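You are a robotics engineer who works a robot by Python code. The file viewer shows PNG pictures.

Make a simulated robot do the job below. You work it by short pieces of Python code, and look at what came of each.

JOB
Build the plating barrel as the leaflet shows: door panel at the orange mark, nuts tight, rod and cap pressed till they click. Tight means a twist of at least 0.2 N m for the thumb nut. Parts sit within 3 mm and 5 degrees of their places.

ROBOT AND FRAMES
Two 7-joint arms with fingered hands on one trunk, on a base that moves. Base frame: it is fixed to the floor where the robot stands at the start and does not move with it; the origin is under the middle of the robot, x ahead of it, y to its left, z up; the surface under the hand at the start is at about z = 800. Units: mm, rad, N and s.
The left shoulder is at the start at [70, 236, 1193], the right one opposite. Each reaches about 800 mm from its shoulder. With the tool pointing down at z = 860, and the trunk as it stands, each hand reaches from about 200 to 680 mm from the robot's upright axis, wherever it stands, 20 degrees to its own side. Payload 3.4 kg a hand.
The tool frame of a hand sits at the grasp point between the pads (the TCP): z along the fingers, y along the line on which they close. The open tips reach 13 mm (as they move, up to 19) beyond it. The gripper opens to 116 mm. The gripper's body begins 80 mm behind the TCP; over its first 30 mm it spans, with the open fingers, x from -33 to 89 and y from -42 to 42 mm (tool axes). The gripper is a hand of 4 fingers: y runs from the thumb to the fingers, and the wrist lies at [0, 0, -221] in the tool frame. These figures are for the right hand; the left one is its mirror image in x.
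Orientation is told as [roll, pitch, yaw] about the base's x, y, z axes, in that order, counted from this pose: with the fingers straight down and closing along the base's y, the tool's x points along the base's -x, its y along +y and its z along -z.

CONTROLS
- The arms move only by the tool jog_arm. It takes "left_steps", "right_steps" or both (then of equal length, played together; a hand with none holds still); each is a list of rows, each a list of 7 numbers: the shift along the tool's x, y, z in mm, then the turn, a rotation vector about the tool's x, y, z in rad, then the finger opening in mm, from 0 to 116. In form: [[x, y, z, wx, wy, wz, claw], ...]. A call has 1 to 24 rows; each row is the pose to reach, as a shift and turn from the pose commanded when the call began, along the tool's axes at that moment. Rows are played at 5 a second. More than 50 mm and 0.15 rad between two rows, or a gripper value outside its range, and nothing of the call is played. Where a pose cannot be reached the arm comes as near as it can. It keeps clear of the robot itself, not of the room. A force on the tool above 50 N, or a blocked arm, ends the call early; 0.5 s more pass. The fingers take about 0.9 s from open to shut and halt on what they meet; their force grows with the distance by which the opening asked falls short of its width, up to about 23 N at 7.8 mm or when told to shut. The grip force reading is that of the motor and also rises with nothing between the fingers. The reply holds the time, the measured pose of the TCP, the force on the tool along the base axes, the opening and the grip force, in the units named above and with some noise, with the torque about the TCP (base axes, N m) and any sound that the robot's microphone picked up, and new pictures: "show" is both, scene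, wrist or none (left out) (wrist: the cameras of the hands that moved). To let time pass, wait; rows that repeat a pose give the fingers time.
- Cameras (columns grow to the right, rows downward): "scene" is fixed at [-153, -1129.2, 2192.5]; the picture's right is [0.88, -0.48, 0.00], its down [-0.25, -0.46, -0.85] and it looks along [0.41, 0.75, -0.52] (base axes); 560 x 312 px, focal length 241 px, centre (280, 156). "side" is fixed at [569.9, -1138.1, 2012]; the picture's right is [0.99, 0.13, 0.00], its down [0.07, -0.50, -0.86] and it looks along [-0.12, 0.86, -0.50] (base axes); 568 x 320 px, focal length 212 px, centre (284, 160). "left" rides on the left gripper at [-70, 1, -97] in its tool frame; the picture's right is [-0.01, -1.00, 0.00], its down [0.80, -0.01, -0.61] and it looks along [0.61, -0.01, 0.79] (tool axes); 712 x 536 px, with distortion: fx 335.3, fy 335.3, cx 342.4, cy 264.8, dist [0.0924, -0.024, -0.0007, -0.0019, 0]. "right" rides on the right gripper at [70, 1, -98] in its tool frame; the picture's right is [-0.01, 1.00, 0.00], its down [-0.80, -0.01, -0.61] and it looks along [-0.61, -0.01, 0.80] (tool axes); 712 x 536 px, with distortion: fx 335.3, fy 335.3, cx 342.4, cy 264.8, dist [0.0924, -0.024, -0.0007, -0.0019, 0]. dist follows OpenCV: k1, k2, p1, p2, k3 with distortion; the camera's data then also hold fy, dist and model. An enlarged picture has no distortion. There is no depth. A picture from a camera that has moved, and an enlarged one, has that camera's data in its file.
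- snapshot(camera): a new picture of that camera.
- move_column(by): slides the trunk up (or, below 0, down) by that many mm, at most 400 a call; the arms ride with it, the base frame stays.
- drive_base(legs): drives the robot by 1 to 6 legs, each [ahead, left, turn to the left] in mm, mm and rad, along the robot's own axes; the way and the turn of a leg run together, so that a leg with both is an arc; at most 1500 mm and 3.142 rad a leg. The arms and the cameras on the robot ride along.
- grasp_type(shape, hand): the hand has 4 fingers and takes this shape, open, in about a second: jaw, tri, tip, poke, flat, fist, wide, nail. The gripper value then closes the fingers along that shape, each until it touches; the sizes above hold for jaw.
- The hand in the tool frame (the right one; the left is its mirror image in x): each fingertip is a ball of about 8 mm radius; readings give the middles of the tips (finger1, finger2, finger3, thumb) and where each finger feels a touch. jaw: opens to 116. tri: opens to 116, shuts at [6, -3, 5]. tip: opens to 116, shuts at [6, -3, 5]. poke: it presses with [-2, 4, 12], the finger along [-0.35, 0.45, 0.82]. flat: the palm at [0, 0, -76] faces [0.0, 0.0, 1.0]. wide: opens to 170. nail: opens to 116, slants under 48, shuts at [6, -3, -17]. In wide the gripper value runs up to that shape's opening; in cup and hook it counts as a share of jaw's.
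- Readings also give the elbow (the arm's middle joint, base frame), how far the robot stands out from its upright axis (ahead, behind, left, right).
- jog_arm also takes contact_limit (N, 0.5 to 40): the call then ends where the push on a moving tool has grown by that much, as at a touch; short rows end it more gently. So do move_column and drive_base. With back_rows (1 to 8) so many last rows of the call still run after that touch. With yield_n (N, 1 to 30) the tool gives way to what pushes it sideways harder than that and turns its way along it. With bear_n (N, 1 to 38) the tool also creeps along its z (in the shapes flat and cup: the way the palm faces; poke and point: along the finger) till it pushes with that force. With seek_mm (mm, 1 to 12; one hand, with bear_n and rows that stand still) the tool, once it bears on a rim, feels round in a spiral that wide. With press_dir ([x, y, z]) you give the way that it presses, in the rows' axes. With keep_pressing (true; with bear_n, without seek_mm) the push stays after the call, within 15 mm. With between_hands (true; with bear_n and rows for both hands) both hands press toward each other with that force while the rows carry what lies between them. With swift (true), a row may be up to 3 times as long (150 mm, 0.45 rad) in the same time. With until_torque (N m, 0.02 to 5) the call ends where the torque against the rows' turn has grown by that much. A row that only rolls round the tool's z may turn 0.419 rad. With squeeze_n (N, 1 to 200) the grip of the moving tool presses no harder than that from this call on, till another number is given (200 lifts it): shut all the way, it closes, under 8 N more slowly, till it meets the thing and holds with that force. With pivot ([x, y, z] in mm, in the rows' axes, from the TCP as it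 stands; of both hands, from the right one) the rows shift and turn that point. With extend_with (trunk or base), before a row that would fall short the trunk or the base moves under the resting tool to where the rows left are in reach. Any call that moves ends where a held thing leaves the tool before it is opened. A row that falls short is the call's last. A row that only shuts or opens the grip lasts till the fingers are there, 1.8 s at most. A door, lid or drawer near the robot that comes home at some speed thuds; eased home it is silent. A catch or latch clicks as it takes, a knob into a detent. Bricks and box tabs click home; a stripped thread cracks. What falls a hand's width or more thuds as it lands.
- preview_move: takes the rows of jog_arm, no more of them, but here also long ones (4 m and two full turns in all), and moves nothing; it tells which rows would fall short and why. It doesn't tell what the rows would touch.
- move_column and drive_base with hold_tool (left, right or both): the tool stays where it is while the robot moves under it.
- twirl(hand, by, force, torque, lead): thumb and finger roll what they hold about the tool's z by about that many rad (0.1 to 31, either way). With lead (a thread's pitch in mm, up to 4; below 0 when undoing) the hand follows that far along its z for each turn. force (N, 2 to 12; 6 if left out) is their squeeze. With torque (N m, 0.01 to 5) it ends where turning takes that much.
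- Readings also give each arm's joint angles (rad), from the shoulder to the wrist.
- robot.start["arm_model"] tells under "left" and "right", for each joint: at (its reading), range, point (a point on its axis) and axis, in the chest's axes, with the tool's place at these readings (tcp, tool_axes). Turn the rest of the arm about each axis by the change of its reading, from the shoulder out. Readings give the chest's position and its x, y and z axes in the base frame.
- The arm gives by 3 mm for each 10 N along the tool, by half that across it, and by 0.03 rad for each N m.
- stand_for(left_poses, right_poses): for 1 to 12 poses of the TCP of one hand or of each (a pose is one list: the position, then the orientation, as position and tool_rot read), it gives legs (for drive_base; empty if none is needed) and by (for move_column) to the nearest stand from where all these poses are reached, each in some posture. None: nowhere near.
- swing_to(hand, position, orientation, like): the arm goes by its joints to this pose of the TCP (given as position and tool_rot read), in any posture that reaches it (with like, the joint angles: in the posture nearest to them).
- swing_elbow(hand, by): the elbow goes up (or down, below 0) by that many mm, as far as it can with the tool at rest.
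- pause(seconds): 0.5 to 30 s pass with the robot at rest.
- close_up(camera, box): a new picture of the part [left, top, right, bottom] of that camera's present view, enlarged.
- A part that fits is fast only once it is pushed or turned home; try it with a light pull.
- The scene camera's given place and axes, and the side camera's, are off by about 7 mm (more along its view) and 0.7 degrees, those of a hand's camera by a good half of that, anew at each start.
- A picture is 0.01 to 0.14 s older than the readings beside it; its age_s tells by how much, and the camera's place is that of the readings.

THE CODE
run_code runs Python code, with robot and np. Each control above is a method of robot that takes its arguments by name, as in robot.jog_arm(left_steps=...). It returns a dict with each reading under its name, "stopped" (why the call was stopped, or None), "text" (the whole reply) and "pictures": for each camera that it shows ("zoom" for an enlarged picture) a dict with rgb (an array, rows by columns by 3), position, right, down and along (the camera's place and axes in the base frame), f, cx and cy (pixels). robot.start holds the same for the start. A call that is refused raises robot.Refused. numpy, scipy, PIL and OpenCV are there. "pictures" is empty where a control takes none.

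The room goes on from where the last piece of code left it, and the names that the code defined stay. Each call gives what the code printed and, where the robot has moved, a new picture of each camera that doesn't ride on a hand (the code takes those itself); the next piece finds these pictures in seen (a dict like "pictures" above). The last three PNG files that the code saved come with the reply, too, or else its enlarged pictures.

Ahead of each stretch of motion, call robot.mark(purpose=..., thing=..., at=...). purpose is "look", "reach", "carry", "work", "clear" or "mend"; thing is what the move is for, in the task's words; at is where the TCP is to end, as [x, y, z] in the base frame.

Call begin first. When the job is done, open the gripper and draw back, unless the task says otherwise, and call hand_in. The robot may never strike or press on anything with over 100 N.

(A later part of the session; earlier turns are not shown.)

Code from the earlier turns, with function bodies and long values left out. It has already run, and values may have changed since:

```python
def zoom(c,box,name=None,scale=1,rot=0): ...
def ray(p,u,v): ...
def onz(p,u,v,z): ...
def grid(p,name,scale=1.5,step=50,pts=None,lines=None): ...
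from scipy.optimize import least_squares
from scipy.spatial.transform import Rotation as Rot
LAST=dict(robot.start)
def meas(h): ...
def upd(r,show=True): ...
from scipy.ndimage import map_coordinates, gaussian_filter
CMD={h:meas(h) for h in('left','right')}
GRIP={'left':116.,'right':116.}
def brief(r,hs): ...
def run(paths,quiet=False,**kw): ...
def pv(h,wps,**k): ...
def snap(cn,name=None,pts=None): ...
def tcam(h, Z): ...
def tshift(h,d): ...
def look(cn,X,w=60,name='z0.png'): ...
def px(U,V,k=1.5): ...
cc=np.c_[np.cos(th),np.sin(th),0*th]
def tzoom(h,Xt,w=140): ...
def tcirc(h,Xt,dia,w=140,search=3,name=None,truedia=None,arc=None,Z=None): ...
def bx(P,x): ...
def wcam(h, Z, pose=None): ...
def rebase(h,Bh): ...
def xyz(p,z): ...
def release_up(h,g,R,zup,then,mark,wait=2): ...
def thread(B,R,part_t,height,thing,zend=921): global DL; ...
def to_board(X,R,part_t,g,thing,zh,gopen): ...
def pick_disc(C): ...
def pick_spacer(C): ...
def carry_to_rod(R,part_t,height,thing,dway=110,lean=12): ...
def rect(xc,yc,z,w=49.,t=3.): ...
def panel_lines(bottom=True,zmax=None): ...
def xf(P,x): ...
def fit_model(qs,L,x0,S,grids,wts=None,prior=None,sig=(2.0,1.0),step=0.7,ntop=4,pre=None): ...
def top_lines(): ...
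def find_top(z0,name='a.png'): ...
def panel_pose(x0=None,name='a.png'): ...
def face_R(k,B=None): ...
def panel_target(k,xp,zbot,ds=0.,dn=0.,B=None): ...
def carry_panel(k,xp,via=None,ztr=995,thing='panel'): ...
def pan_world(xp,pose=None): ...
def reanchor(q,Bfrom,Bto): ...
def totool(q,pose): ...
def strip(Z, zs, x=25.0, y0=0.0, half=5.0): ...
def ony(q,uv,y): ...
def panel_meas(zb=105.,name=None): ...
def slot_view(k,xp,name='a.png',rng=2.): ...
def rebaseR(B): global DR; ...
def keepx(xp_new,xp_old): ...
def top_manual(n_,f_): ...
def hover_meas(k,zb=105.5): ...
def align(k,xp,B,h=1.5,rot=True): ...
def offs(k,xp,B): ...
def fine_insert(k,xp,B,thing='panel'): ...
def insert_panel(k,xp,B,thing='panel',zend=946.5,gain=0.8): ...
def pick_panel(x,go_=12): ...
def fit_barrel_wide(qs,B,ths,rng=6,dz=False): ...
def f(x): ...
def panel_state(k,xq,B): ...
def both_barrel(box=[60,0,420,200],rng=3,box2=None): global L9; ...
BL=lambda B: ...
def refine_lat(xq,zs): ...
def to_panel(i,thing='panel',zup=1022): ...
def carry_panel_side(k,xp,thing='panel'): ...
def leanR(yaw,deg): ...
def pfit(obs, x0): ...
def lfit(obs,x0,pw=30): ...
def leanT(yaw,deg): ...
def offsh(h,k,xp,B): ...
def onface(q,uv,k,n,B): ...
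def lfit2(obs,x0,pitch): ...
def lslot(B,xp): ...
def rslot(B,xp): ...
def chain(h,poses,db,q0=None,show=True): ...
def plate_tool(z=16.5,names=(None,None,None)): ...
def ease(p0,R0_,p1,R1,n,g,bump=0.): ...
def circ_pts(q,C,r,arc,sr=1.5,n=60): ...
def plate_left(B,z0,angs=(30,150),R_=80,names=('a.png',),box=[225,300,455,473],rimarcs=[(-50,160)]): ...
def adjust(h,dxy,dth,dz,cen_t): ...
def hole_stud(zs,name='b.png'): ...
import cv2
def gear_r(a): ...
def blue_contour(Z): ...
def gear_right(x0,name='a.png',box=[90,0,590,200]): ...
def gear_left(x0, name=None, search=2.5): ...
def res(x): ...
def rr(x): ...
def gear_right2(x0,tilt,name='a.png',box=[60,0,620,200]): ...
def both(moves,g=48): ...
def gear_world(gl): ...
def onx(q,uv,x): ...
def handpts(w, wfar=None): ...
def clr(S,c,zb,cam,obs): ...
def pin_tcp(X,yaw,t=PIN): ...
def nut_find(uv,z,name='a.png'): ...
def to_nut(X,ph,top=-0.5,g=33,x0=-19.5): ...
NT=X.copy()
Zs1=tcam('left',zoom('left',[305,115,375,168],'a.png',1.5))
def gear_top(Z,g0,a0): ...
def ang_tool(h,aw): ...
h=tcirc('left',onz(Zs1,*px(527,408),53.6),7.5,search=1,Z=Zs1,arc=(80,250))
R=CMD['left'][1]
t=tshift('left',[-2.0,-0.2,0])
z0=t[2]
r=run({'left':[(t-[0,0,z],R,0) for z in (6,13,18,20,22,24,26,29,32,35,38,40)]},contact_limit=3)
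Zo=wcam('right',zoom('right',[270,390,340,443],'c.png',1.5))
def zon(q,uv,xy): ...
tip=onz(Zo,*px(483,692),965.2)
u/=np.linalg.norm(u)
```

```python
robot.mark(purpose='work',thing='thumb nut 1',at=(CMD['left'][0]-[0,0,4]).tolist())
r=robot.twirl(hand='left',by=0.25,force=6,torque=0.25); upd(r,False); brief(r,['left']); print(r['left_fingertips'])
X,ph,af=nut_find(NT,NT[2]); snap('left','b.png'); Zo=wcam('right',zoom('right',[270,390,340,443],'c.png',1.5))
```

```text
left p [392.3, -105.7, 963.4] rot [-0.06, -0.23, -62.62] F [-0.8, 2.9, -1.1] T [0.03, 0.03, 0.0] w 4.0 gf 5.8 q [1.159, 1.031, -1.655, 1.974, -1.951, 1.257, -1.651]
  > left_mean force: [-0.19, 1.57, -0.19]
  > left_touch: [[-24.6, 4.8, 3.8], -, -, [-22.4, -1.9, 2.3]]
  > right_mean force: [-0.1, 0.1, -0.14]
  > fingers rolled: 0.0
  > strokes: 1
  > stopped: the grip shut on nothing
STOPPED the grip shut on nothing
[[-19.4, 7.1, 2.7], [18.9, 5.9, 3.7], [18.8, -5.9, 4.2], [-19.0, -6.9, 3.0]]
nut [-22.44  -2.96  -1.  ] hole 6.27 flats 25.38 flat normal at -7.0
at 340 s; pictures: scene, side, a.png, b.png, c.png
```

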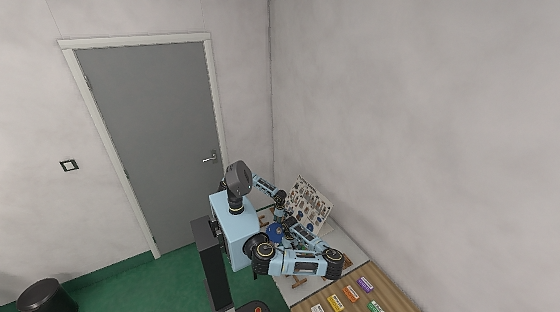

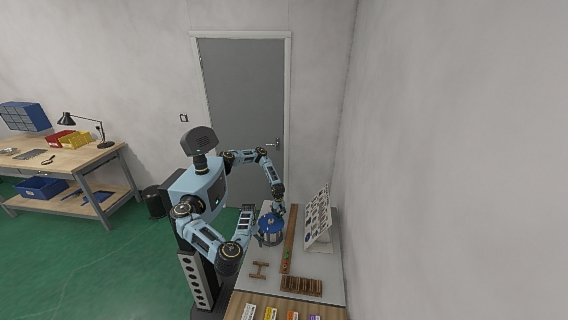

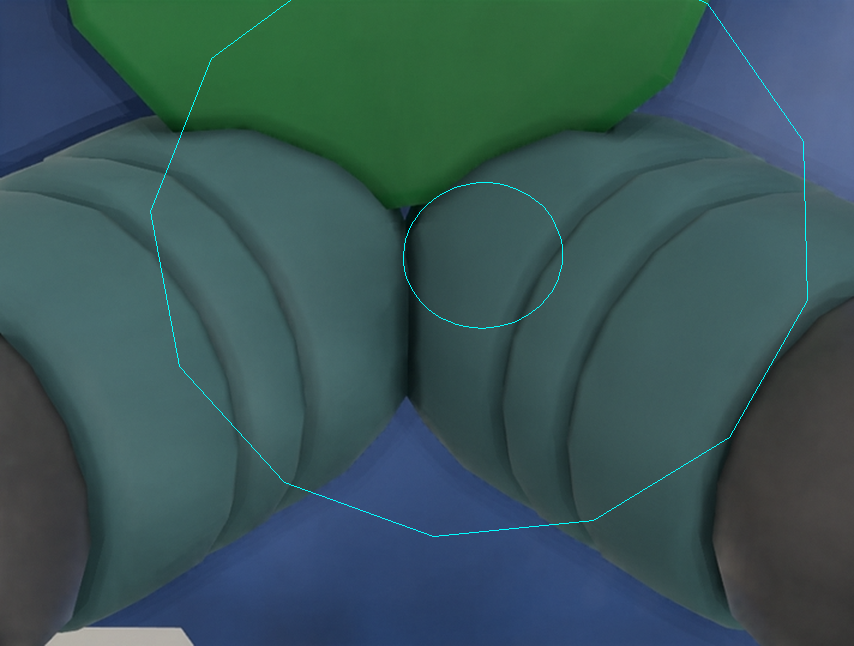

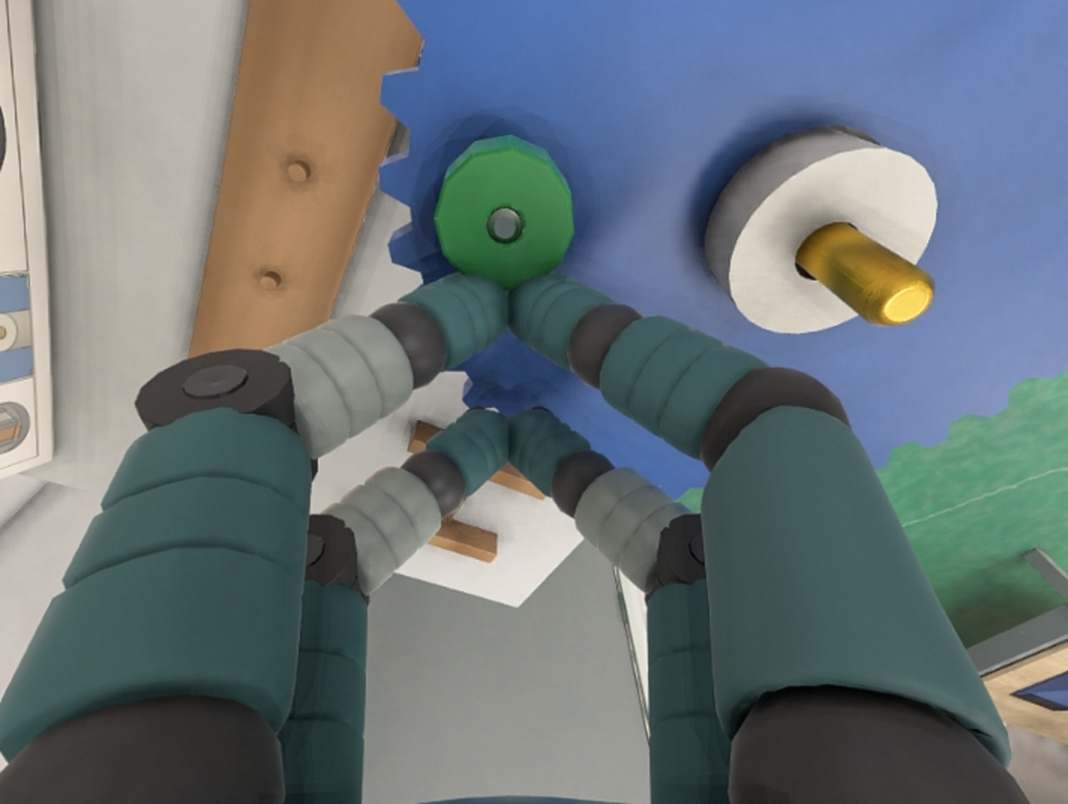

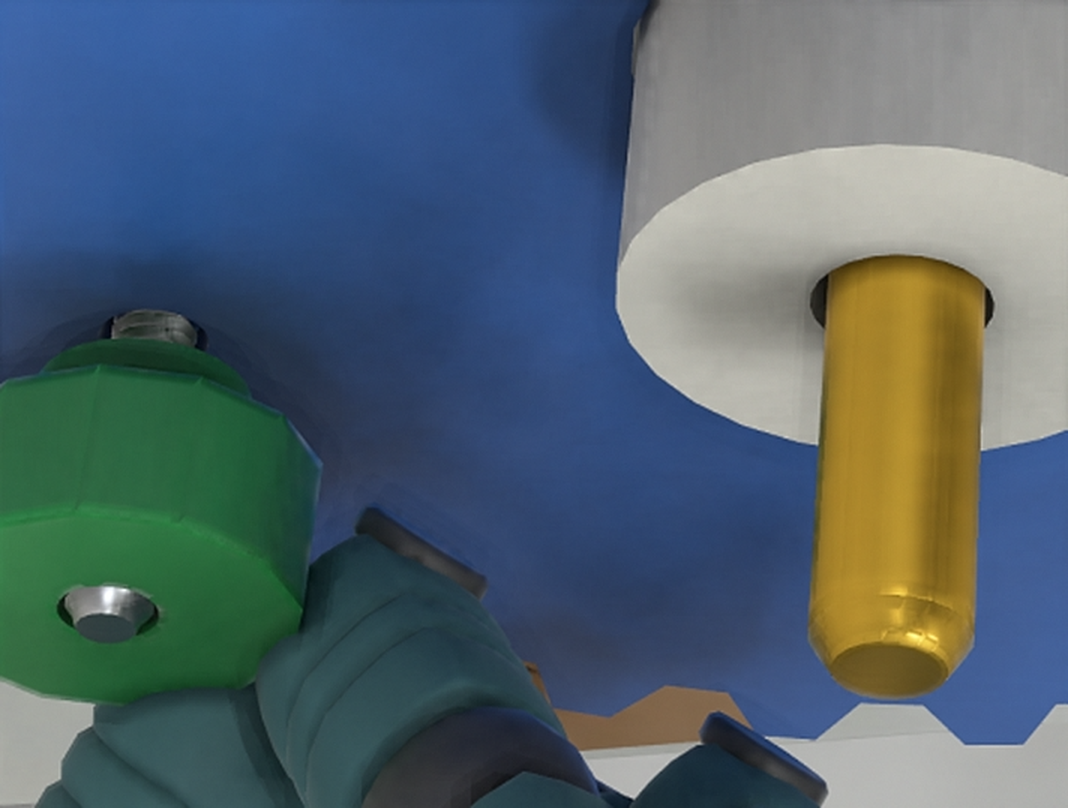

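```python
CMD['left']=meas('left'); GRIP['left']=0
```

```text
at 340 s; pictures: none, as the robot has not moved
```

```python
L=snap('left'); grid(L,'a.png',1.5,50)
Rr=snap('right'); grid(Rr,'b.png',1.5,50)
Z=look('side',[360,-170,900],70,'c.png')
print(LAST['text'])
```

```text
time: 339.7
left_position: [392.3, -105.7, 963.4]
left_tool_rot: [-0.001, -0.004, -1.093]
left_ft_force: [-0.8, 2.9, -1.1]
left_mean force: [-0.19, 1.57, -0.19]
left_wrist_torque: [0.03, 0.03, 0.0]
left_gripper_width: 4.0
left_grasp_force: 5.8
left_shape: tip
left_fingertips: [[-19.4, 7.1, 2.7], [18.9, 5.9, 3.7], [18.8, -5.9, 4.2], [-19.0, -6.9, 3.0]]
left_touch: [[-24.6, 4.8, 3.8], -, -, [-22.4, -1.9, 2.3]]
left_joint angles: [1.159, 1.031, -1.655, 1.974, -1.951, 1.257, -1.651]
left_elbow: [216.7, 124.1, 1288.7]
right_position: [294.8, -392.3, 1042.0]
right_tool_rot: [-0.016, -0.01, 1.398]
right_ft_force: [0.3, -0.7, -0.1]
right_mean force: [-0.1, 0.1, -0.14]
right_wrist_torque: [0.0, 0.01, -0.04]
right_gripper_width: 96.6
right_grasp_force: 0.0
right_shape: tip
right_fingertips: [[18.6, 56.3, 4.7], [-19.0, 56.5, 4.6], [-19.4, -55.7, 5.3], [18.9, -56.7, 4.7]]
right_joint angles: [1.415, 0.581, -1.778, 2.267, -1.881, 1.431, 1.895]
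right_elbow: [305.5, -693.1, 1310.8]
trunk travel left (down, up): [-863.0, 77.0]
robot x, y, heading: [-5.9, -332.8, 0.005]
stands out: [455.0, 263.0, 523.0, 425.0]
chest position: [-2.6, -331.2, 1357.2]
chest axes: [[1.0, -0.0017, -0.0023], [0.0017, 1.0, -0.0012], [0.0023, 0.0012, 1.0]]
fingers rolled: 0.0
strokes: 1
stopped: the grip shut on nothing
at 340 s; pictures: a.png, b.png, c.png
```

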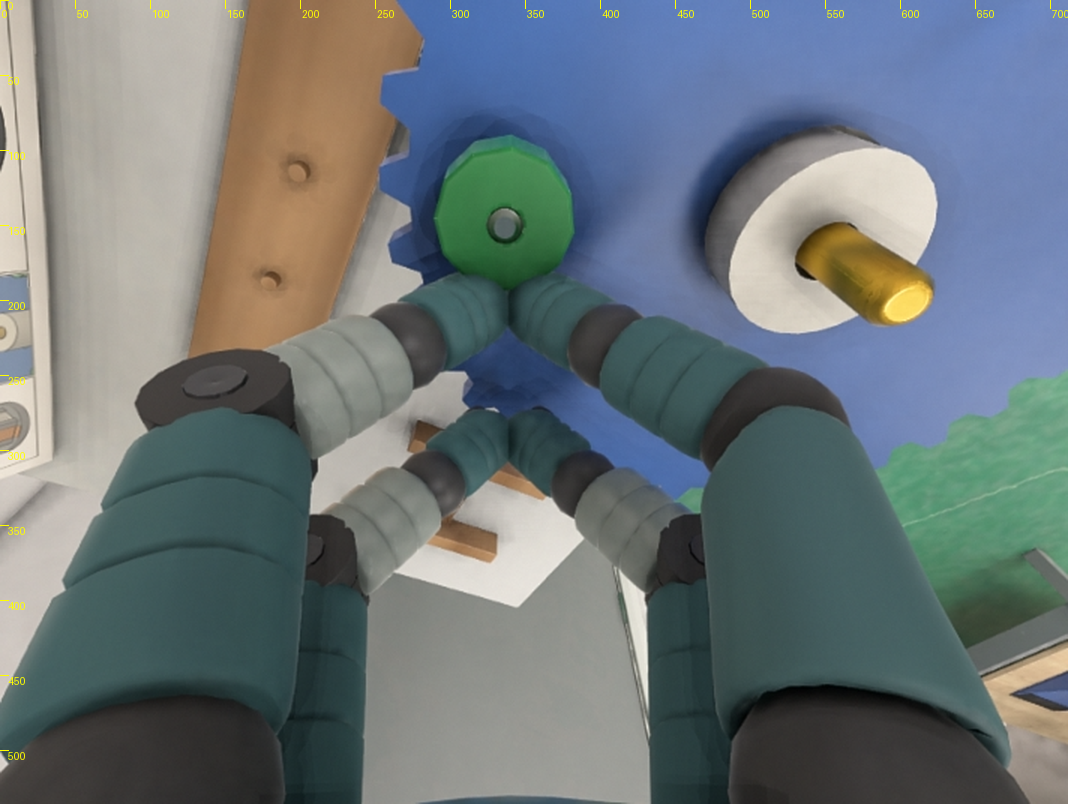

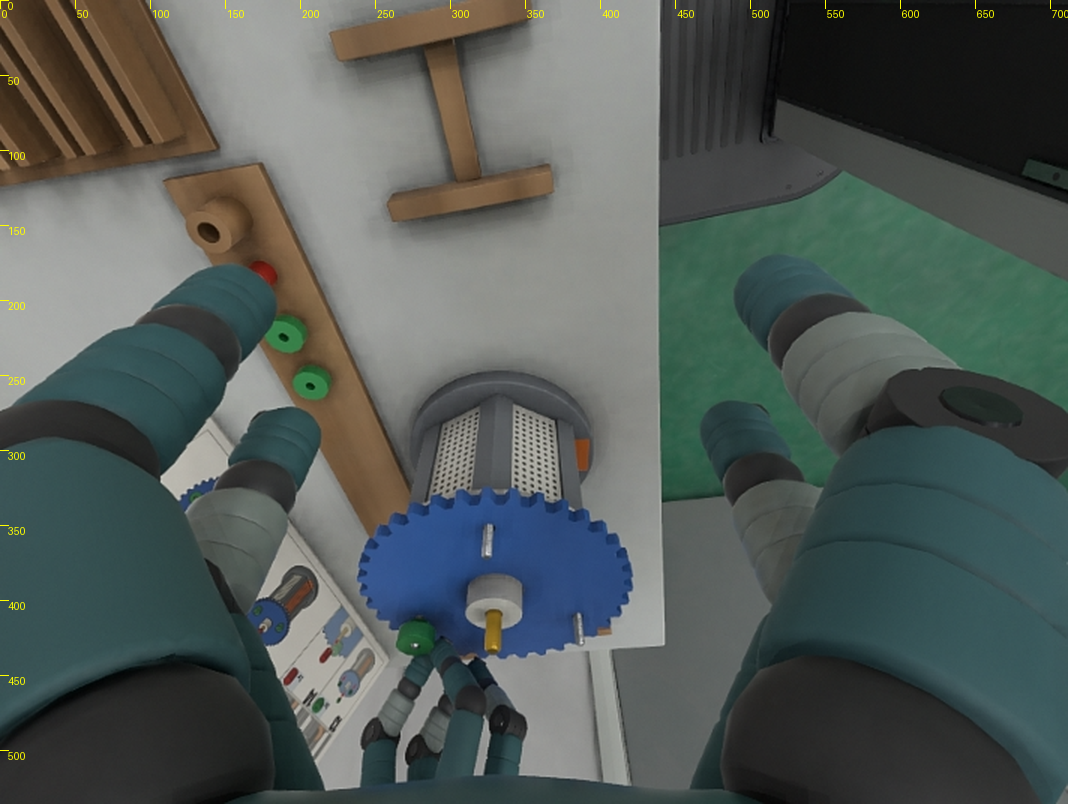

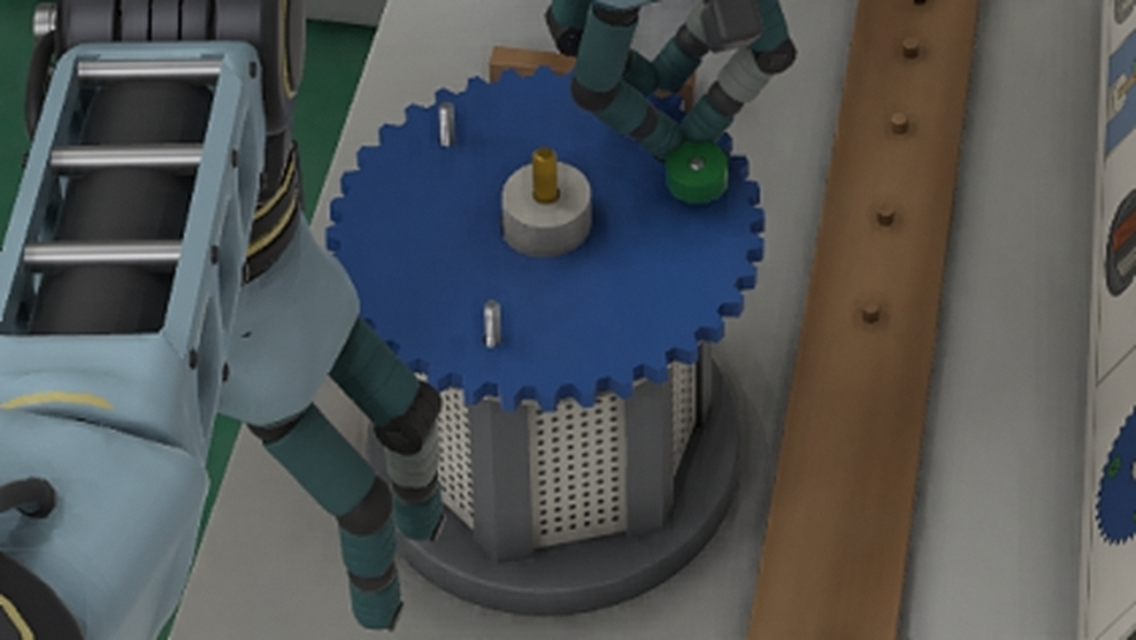

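```python
pL,RL=meas('left')
q=tcam('left',L)
X,ph,fl=nut_find(px(505,226),-1,'a.png')
print('nut world',pL+RL@X)
hb=onz(q,*px(832,240),963.4-961.6)
C,C2,dd,e=tcirc('left',hb,36,w=200,search=3,name='b.png'); print(C,C2,dd,e,pL+RL@C2)
d=(pL+RL@X)-(pL+RL@C2); print(np.linalg.norm(d[:2]),np.degrees(np.arctan2(d[1],d[0])))
Zr=zoom('right',[230,315,430,465]); grid(Zr,'c.png',1.5,50)
```

```text
nut [-37.06   0.74  -1.  ] hole 6.48 flats 25.03 flat normal at -10.0
nut world [ 409.99 -138.27  964.55]
[-30.91 -62.     1.8 ] [-30.76 -62.24   2.18] 35.86 0.05 [ 351.18 -161.64  961.41]
63.29087168341462 21.6738114273145
at 340 s; pictures: a.png, b.png, c.png
```

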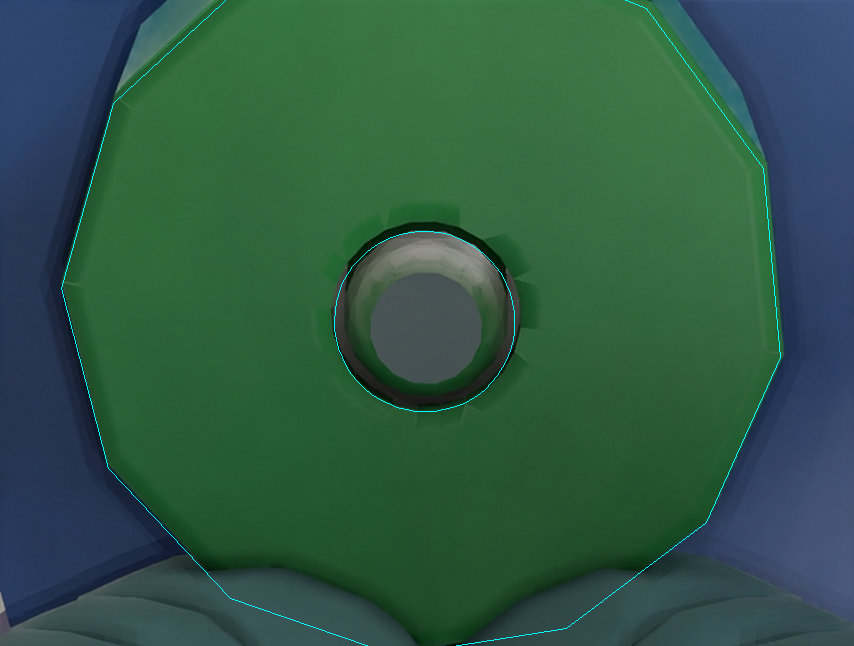

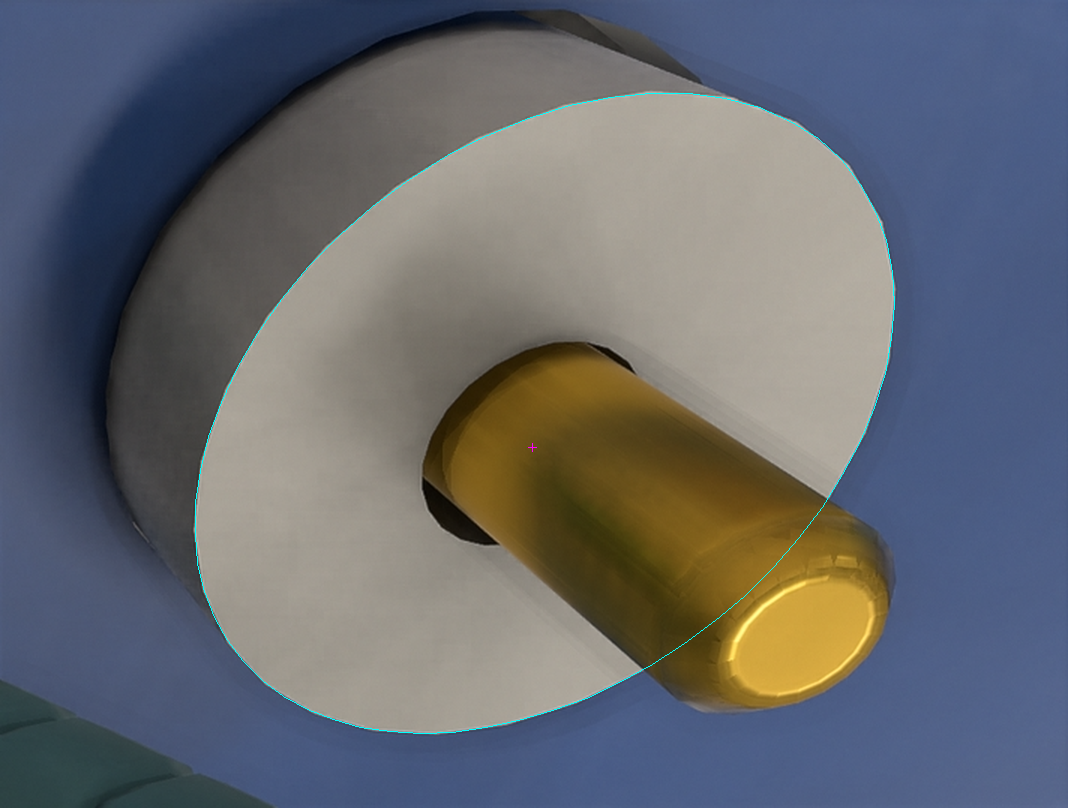

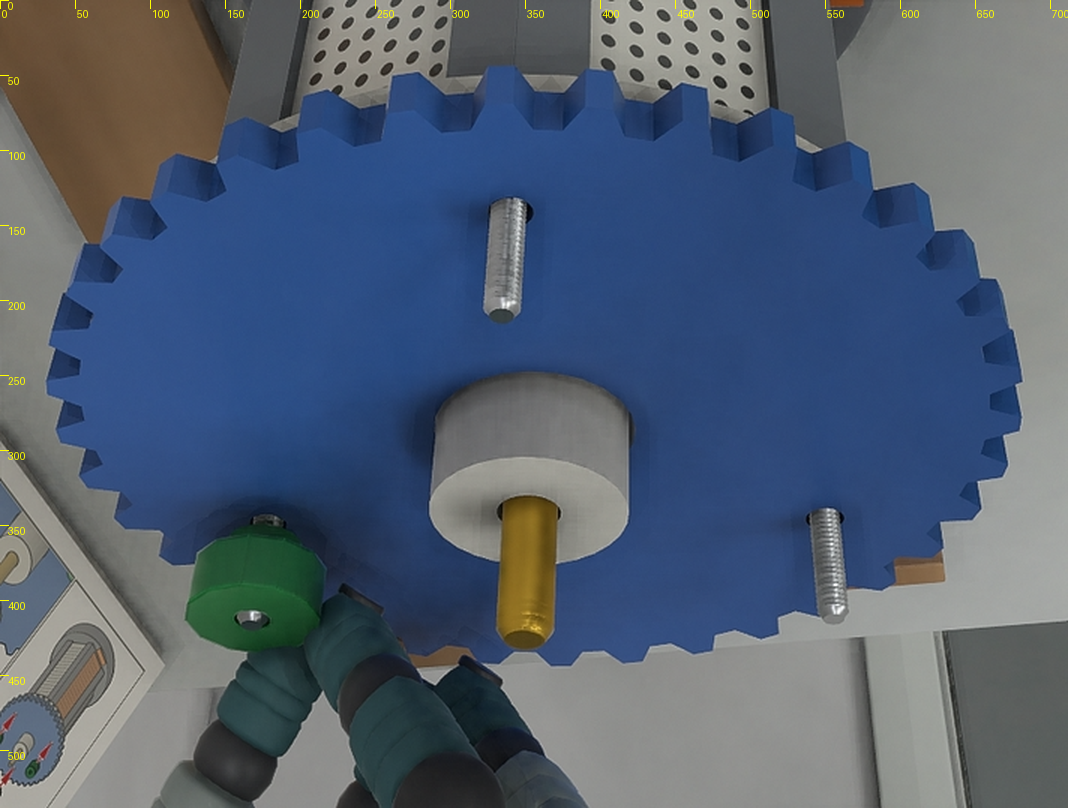

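```python
BC=(pL+RL@C2)[:2]; N1=pL+RL@X; TH=21.7-30
def studs():
    return [BC+63.5*np.array([np.cos(a),np.sin(a)]) for a in np.radians(TH+np.array([30,150,270]))]
STUD=studs(); print(STUD)
obsb=[(BC,18,940,961.6),(BC,4.65,940,984.4)]
for yaw in range(-36,-150,-6):
    print(yaw,*[np.round(clr(handpts(w),N1[:2],zb,yaw,obsb),1) for w,zb in((32,959),(32,956),(25,956))])
for yaw in (-48,-52.6,-90,-130,-138,-142):
    p,R=pin_tcp(N1,yaw,np.array([-19.5,0,-1]))
    pv('left',[(p,R,33)])
print(robot.start['arm_model']['left'])
```

```text
[array([ 410.18, -138.16]), array([ 301.34, -122.29]), array([ 342.01, -224.48])]
-36 [ 1.4 -3.2] [ 0.1 -5.2] [ 2.9 -3.6]
-42 [5.4 1.3] [ 4.1 -0.8] [6.9 0.6]
-48 [9.9 6.1] [8.6 4.5] [11.   5.5]
-54 [11.3  6.9] [10.1  5.1] [12.1  6.2]
-60 [10.3  4.2] [9.  2.1] [11.2  3.5]
-66 [9.9 2.8] [8.5 0.6] [10.8  2.1]
-72 [9.9 3. ] [8.6 0.8] [10.8  2.3]
-78 [10.5  4.7] [9.2 2.6] [11.3  4. ]
-84 [11.6  7.7] [10.4  5.9] [12.3  7. ]
-90 [13.1 11.5] [12.  10.1] [13.8 10.8]
-96 [15.  15.8] [14.1 14.8] [15.7 15.2]
-102 [17.3 20.5] [16.5 19.7] [18.  19.9]
-108 [19.8 25.3] [19.1 24.6] [20.5 24.7]
-114 [22.4 29.9] [21.9 29.5] [22.9 29.4]
-120 [25.2 34.6] [24.8 34.3] [25.5 34. ]
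-126 [27.9 39. ] [27.7 38.9] [28.1 38.4]
-132 [30.7 43.2] [30.6 43.2] [30.7 42.6]
-138 [33.4 46.7] [33.4 46.7] [33.2 46.4]
-144 [35.9 49.2] [35.9 49.2] [35.5 48.9]
2 every row is in reach
2 every row is in reach
4 every row is in reach
9 every row is in reach
10 every row is in reach
10 every row is in reach
{'at': [1.66784, 0.25395, -1.28526, 1.65126, -1.44967, 1.87012, -0.14224], 'range': [[-1.15192, 2.96706], [-0.40143, 2.56563], [-2.56563, 2.56563], [0.03491, 2.51327], [-2.86234, 2.86234], [-2.00713, 2.00713], [-3.00197, 3.00197]], 'point': [[67.3, 170.7, 0.0], [67.3, 237.6, -0.1], [146.4, 258.3, 7.8], [336.8, 279.8, 34.9], [377.8, 193.0, 67.1], [405.5, -2.1, 128.3], [405.8, -2.2, 73.3]], 'axis': [[0.0, -1.0, 0.0013], [-0.0992, 0.0013, 0.9951], [-0.9631, -0.2514, -0.0957], [0.1656, -0.2738, -0.9474], [-0.134, 0.9455, -0.2967], [0.9899, 0.1417, 0.0045], [-0.0047, 0.0012, 1.0]], 'slides': [False, False, False, False, False, False, False], 'tcp': [406.5, -2.4, -93.1], 'tool_axes': [[-1.0, 0.0002, -0.0047], [0.0002, 1.0, -0.0012], [0.0047, -0.0012, -1.0]]}
at 340 s; pictures: scene, side
```

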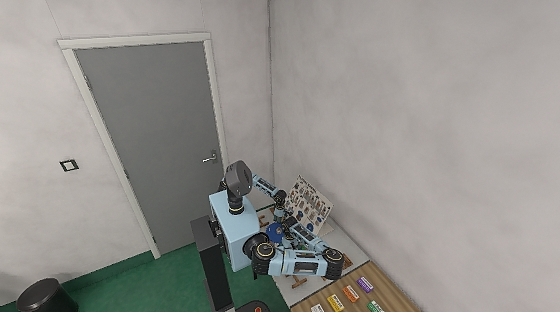

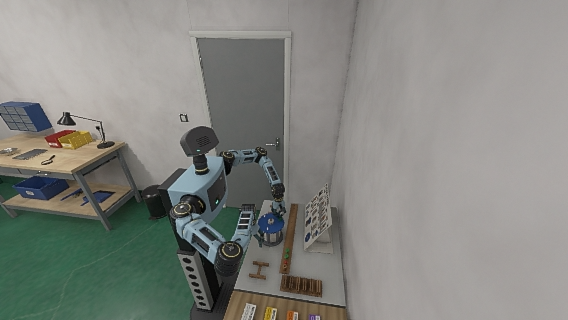

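```python
p,R=pin_tcp(N1,-52.6,np.array([-19.5,0,0.3]))
robot.mark(purpose='mend',thing='thumb nut 1',at=p.round().tolist())
p0,R0_=CMD['left']; pm,Rm_=pin_tcp(N1,-58,np.array([-29,0.3,-0.3]))
r=run({'left':[(p0,R0_,33),(pm,Rm_,33),(p,R,33),(p,R,33)]})
X,ph,fl=nut_find(np.array([-19.5,0,0.3]),0.3,'a.png')
L=snap('left'); grid(L,'b.png',1.5,50)
```

```text
left p [398.1, -124.2, 965.6] rot [0.17, -0.06, -53.17] F [-0.5, 0.0, 0.3] T [-0.02, 0.01, 0.0] w 32.4 gf 0.0 q [1.152, 0.969, -1.634, 1.95, -1.958, 1.288, -1.449]
  > left joints allow a turn about the tool's z of: [1.571, -4.538]
nut [-18.35   0.9    0.3 ] hole 6.54 flats 24.88 flat normal at 0.5
at 342 s; pictures: scene, side, a.png, b.png
```

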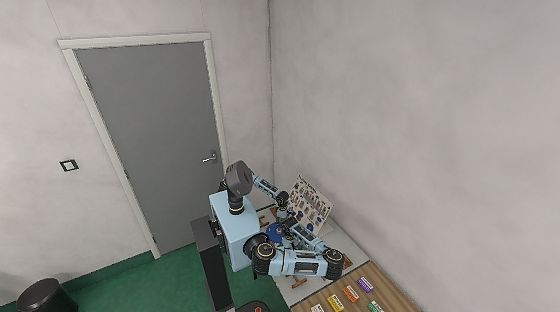

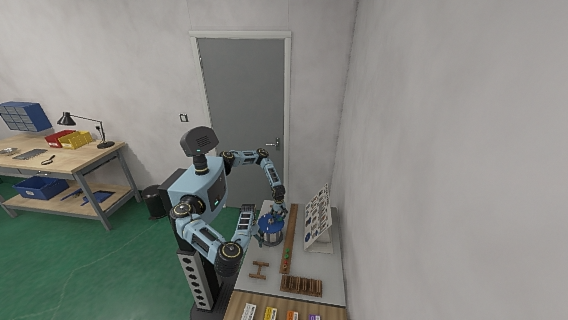

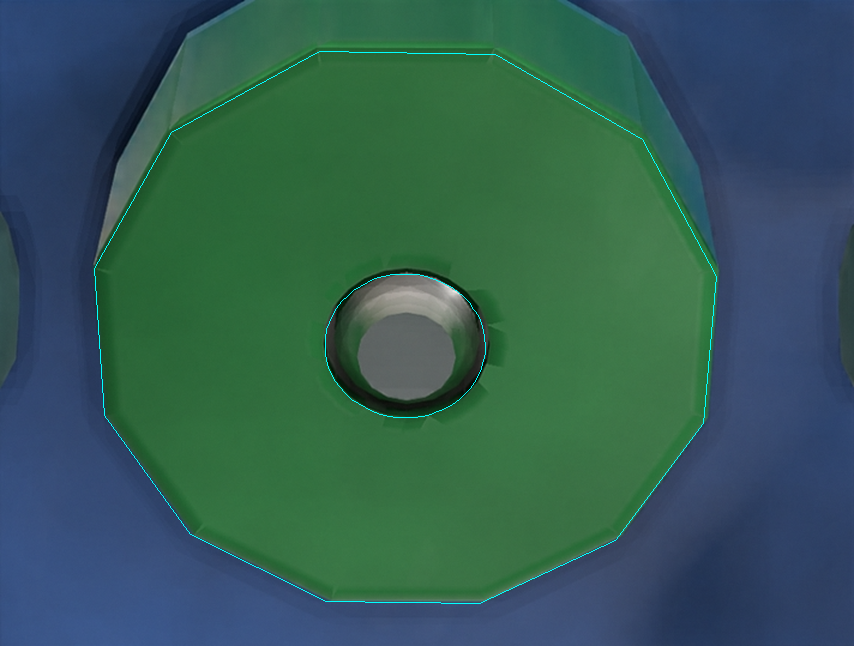

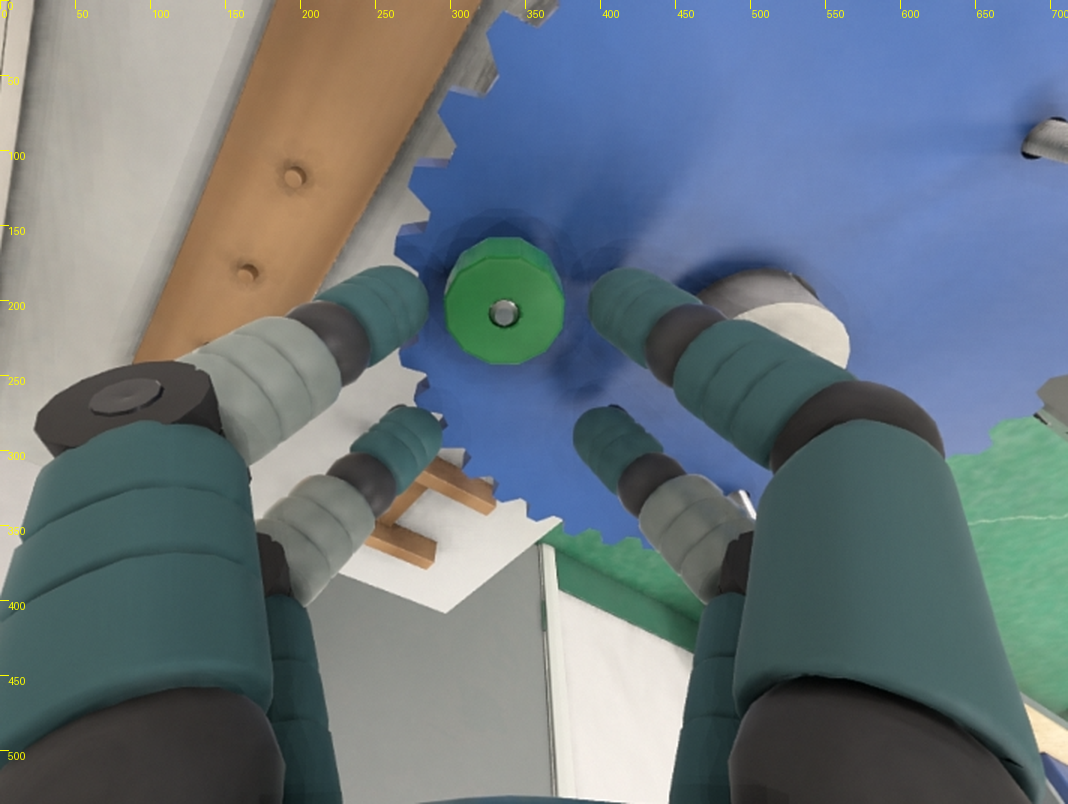

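```python
p,R=CMD['left']; p2=tshift('left',[0.8,1.0,0.3])
robot.mark(purpose='reach',thing='thumb nut 1',at=p2.round().tolist())
r=run({'left':[(p2,R,30),(p2,R,12),(p2,R,12),(p2,R,12)]},squeeze_n=23)
print(r['left_fingertips'])
X,ph,fl=nut_find(np.array([-19.5,0,0.5]),0.5,'a.png')
Zr=zoom('right',[245,395,315,448]); grid(Zr,'c.png',1.2,50)
```

```text
left p [399.2, -123.6, 963.2] rot [0.17, -0.06, -53.17] F [-0.7, -2.7, -0.4] T [0.01, -0.02, -0.01] w 21.3 gf 22.4 q [1.15, 0.969, -1.634, 1.946, -1.958, 1.285, -1.456]
  > left_mean force: [0.42, -2.35, -0.4]
  > left_touch: [[-17.4, 13.4, 2.6], -, -, [-17.0, -12.9, 2.6]]
  > right_mean force: [0.05, -0.13, 0.07]
  > left joints allow a turn about the tool's z of: [1.571, -4.538]
[[-18.8, 17.6, 3.9], [19.7, 4.5, -0.9], [19.0, -5.3, -1.3], [-18.5, -17.2, 3.0]]
nut [-17.27   0.14   0.5 ] hole 5.91 flats 26.04 flat normal at -3.5
at 343 s; pictures: scene, side, a.png, c.png
```

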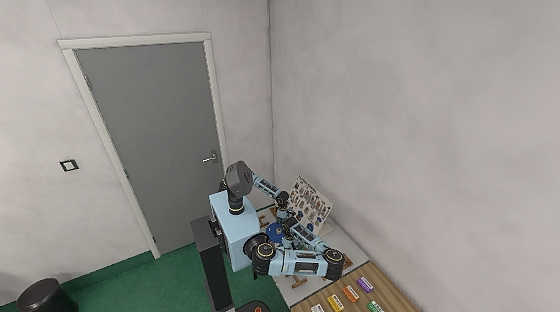

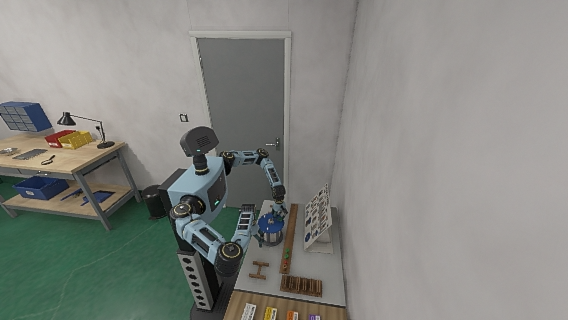

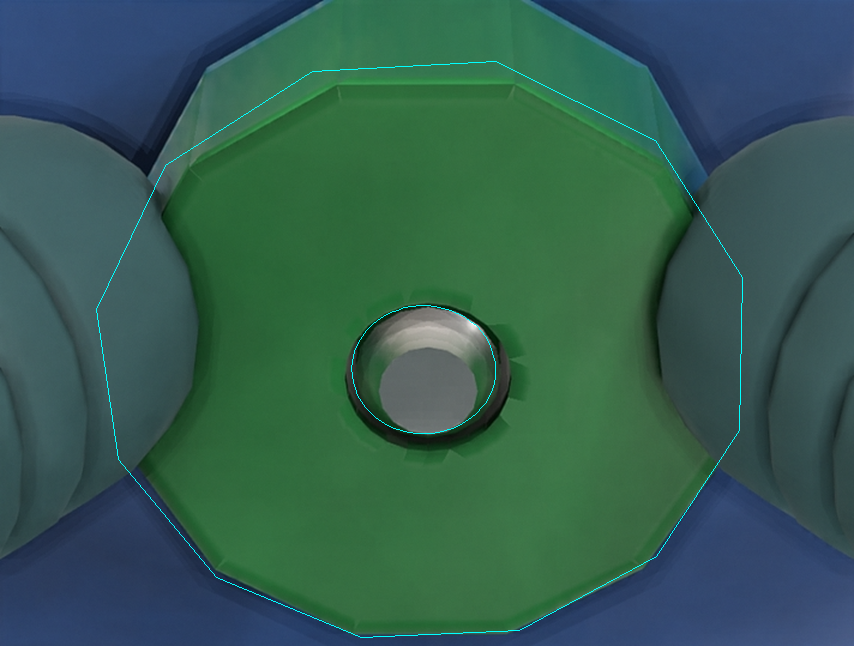

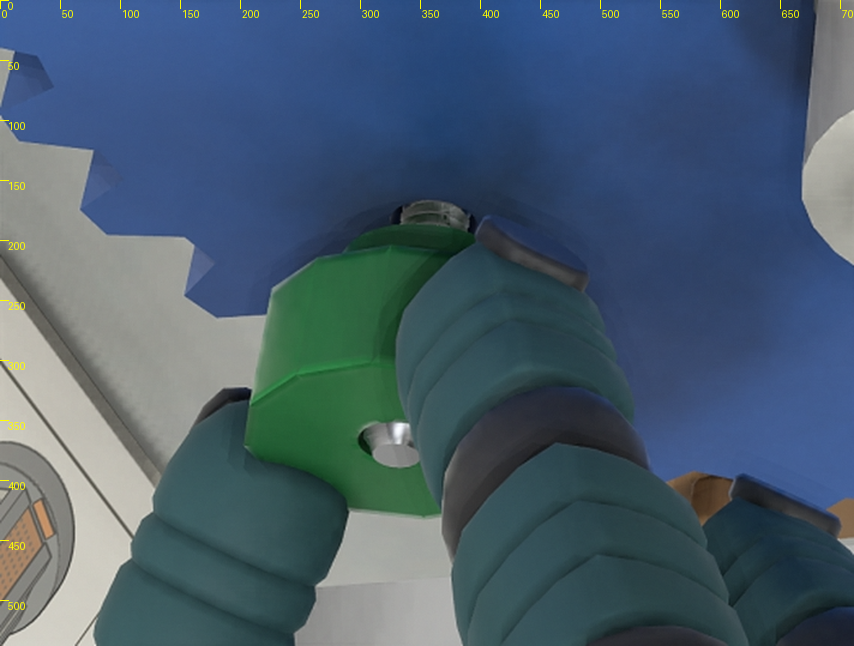

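```python
def nut_t(h,z,x=None,name=None):
    # centre of the nut's hole in the tool frame (top face at tool z)
    Z=tzoom(h,np.array([x if x is not None else (-18.5 if h=='left' else 18.5),0,z]),110)
    im=Z['rgb'].astype(float); g=gaussian_filter(im[...,1]-0.5*(im[...,0]+im[...,2]),1.0)
    from scipy import ndimage as ni
    m=g>0.45*np.median(g[g>18]); lab,n=ni.label(~m); best=None
    for i in range(1,n+1):
        a=lab==i; s=a.sum()
        if 4000<s<25000 and not(a[0].any() or a[-1].any() or a[:,0].any() or a[:,-1].any()): best=ni.binary_fill_holes(a)
    c=max(cv2.findContours(best.astype(np.uint8),cv2.RETR_EXTERNAL,cv2.CHAIN_APPROX_NONE)[0],key=len)[:,0].astype(float)
    P=np.array([onz(Z,u,v,z) for u,v in c[::3]])
    s=least_squares(lambda x:np.hypot(P[:,0]-x[0],P[:,1]-x[1])-x[2],[*P[:,:2].mean(0),3.4],loss='cauchy',f_scale=.05).x
    C=np.array([s[0],s[1],z])
    if name: grid(Z,name,1.0,0,lines=[C+s[2]*cc])
    return C,2*s[2]
print(nut_t('left',-1.2,name='a.png'))
def spin(h,piv,angs,dzs,gs,quiet=False,**kw):
    rows=[[0,0,float(dz),0,0,float(a),float(g)] for a,dz,g in zip(angs,dzs,gs)]
    p,R=CMD[h]; piv=np.array(piv,float)
    r=robot.jog_arm(**{h+'_steps':rows},pivot=piv.tolist(),**kw); upd(r,False); GRIP[h]=gs[-1]
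    if r['stopped'] or 'bear_n' in kw: CMD[h]=meas(h)
    else:
        R2=R@Rot.from_rotvec([0,0,angs[-1]]).as_matrix(); CMD[h]=(p+R@(piv+[0,0,dzs[-1]])-R2@piv,R2)
    if not quiet: brief(r,[h])
    return r
C,d=nut_t('left',-1.2); piv=np.array([C[0],C[1],0])
robot.mark(purpose='work',thing='thumb nut 1',at=pin_tcp(N1,-138)[0].round().tolist())
A=np.radians(85.4); u=np.array([.12,.3,.5,.7,.88,1])
try: r=spin('left',piv,A*u,0.6*u,[12]*6,until_torque=0.22)
except robot.Refused as e: print('refused',e)
print(nut_t('left',-1.2,name='b.png'))
Zr2=zoom('right',[245,395,315,448]); grid(Zr2,'c.png',1.2,50)
```

```text
(array([-17.8 ,  -0.06,  -1.2 ]), np.float64(6.498311191148583))
refused row 1 steps farther than a row can; nothing moved
(array([-17.8 ,  -0.06,  -1.2 ]), np.float64(6.503630284668689))
at 343 s; pictures: scene, side, a.png, b.png, c.png
```

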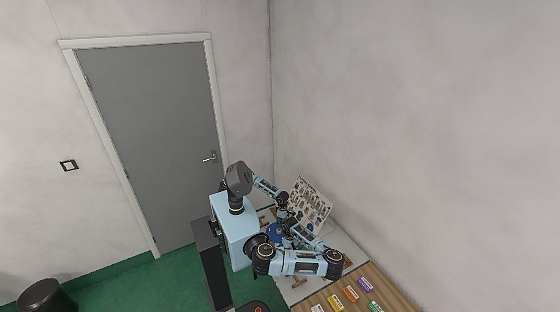

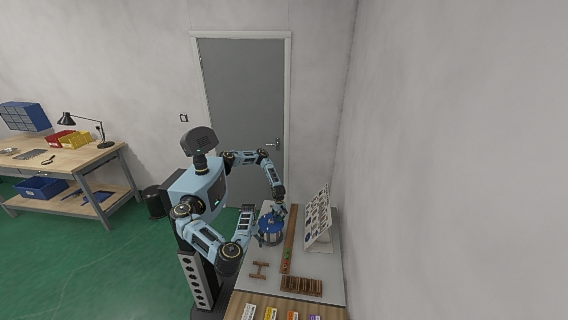

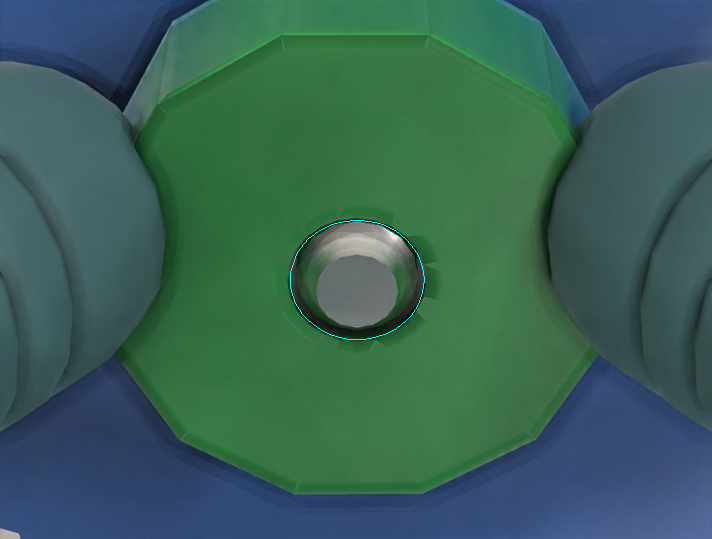

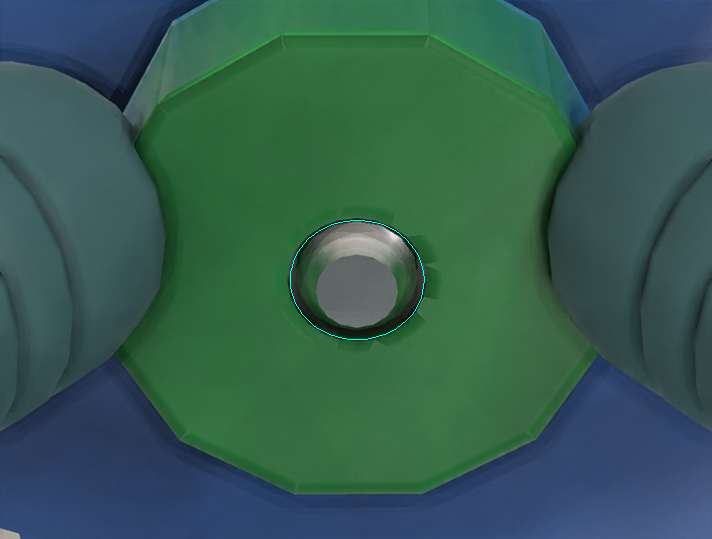

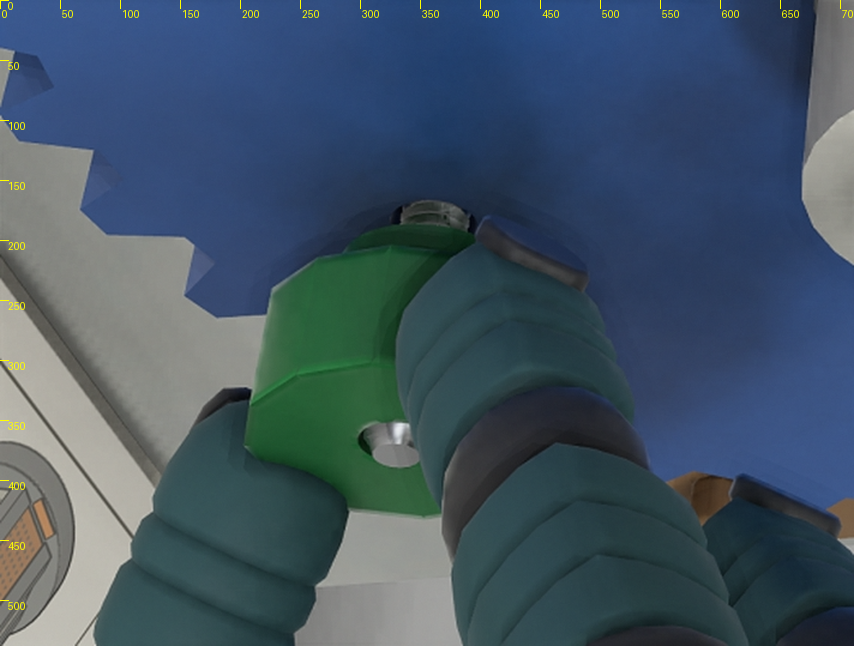

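```python
u=np.arange(1,11)/10
r=spin('left',piv,A*u,0.6*u,[12]*10,until_torque=0.22)
print(nut_t('left',-1.2,name='b.png'))
Zr2=zoom('right',[245,395,315,448]); grid(Zr2,'c.png',1.2,50)
L=snap('left'); grid(L,'a.png',1.2,50)
```

```text
left p [421.1, -125.8, 965.0] rot [-0.17, 0.17, -138.37] F [-3.4, 1.0, -0.2] T [0.05, 0.0, -0.04] w 20.3 gf 22.4 q [1.243, 0.908, -1.712, 1.852, -1.895, 1.251, -2.972]
  > left_touch: [[-16.6, 12.1, 4.1], -, -, [-16.8, -13.3, 3.5]]
  > left joints allow a turn about the tool's z of: [0.0, -6.109]
(array([-17.19,  -0.65,  -1.2 ]), np.float64(6.4986760802796875))
at 345 s; pictures: scene, side, b.png, c.png, a.png
```

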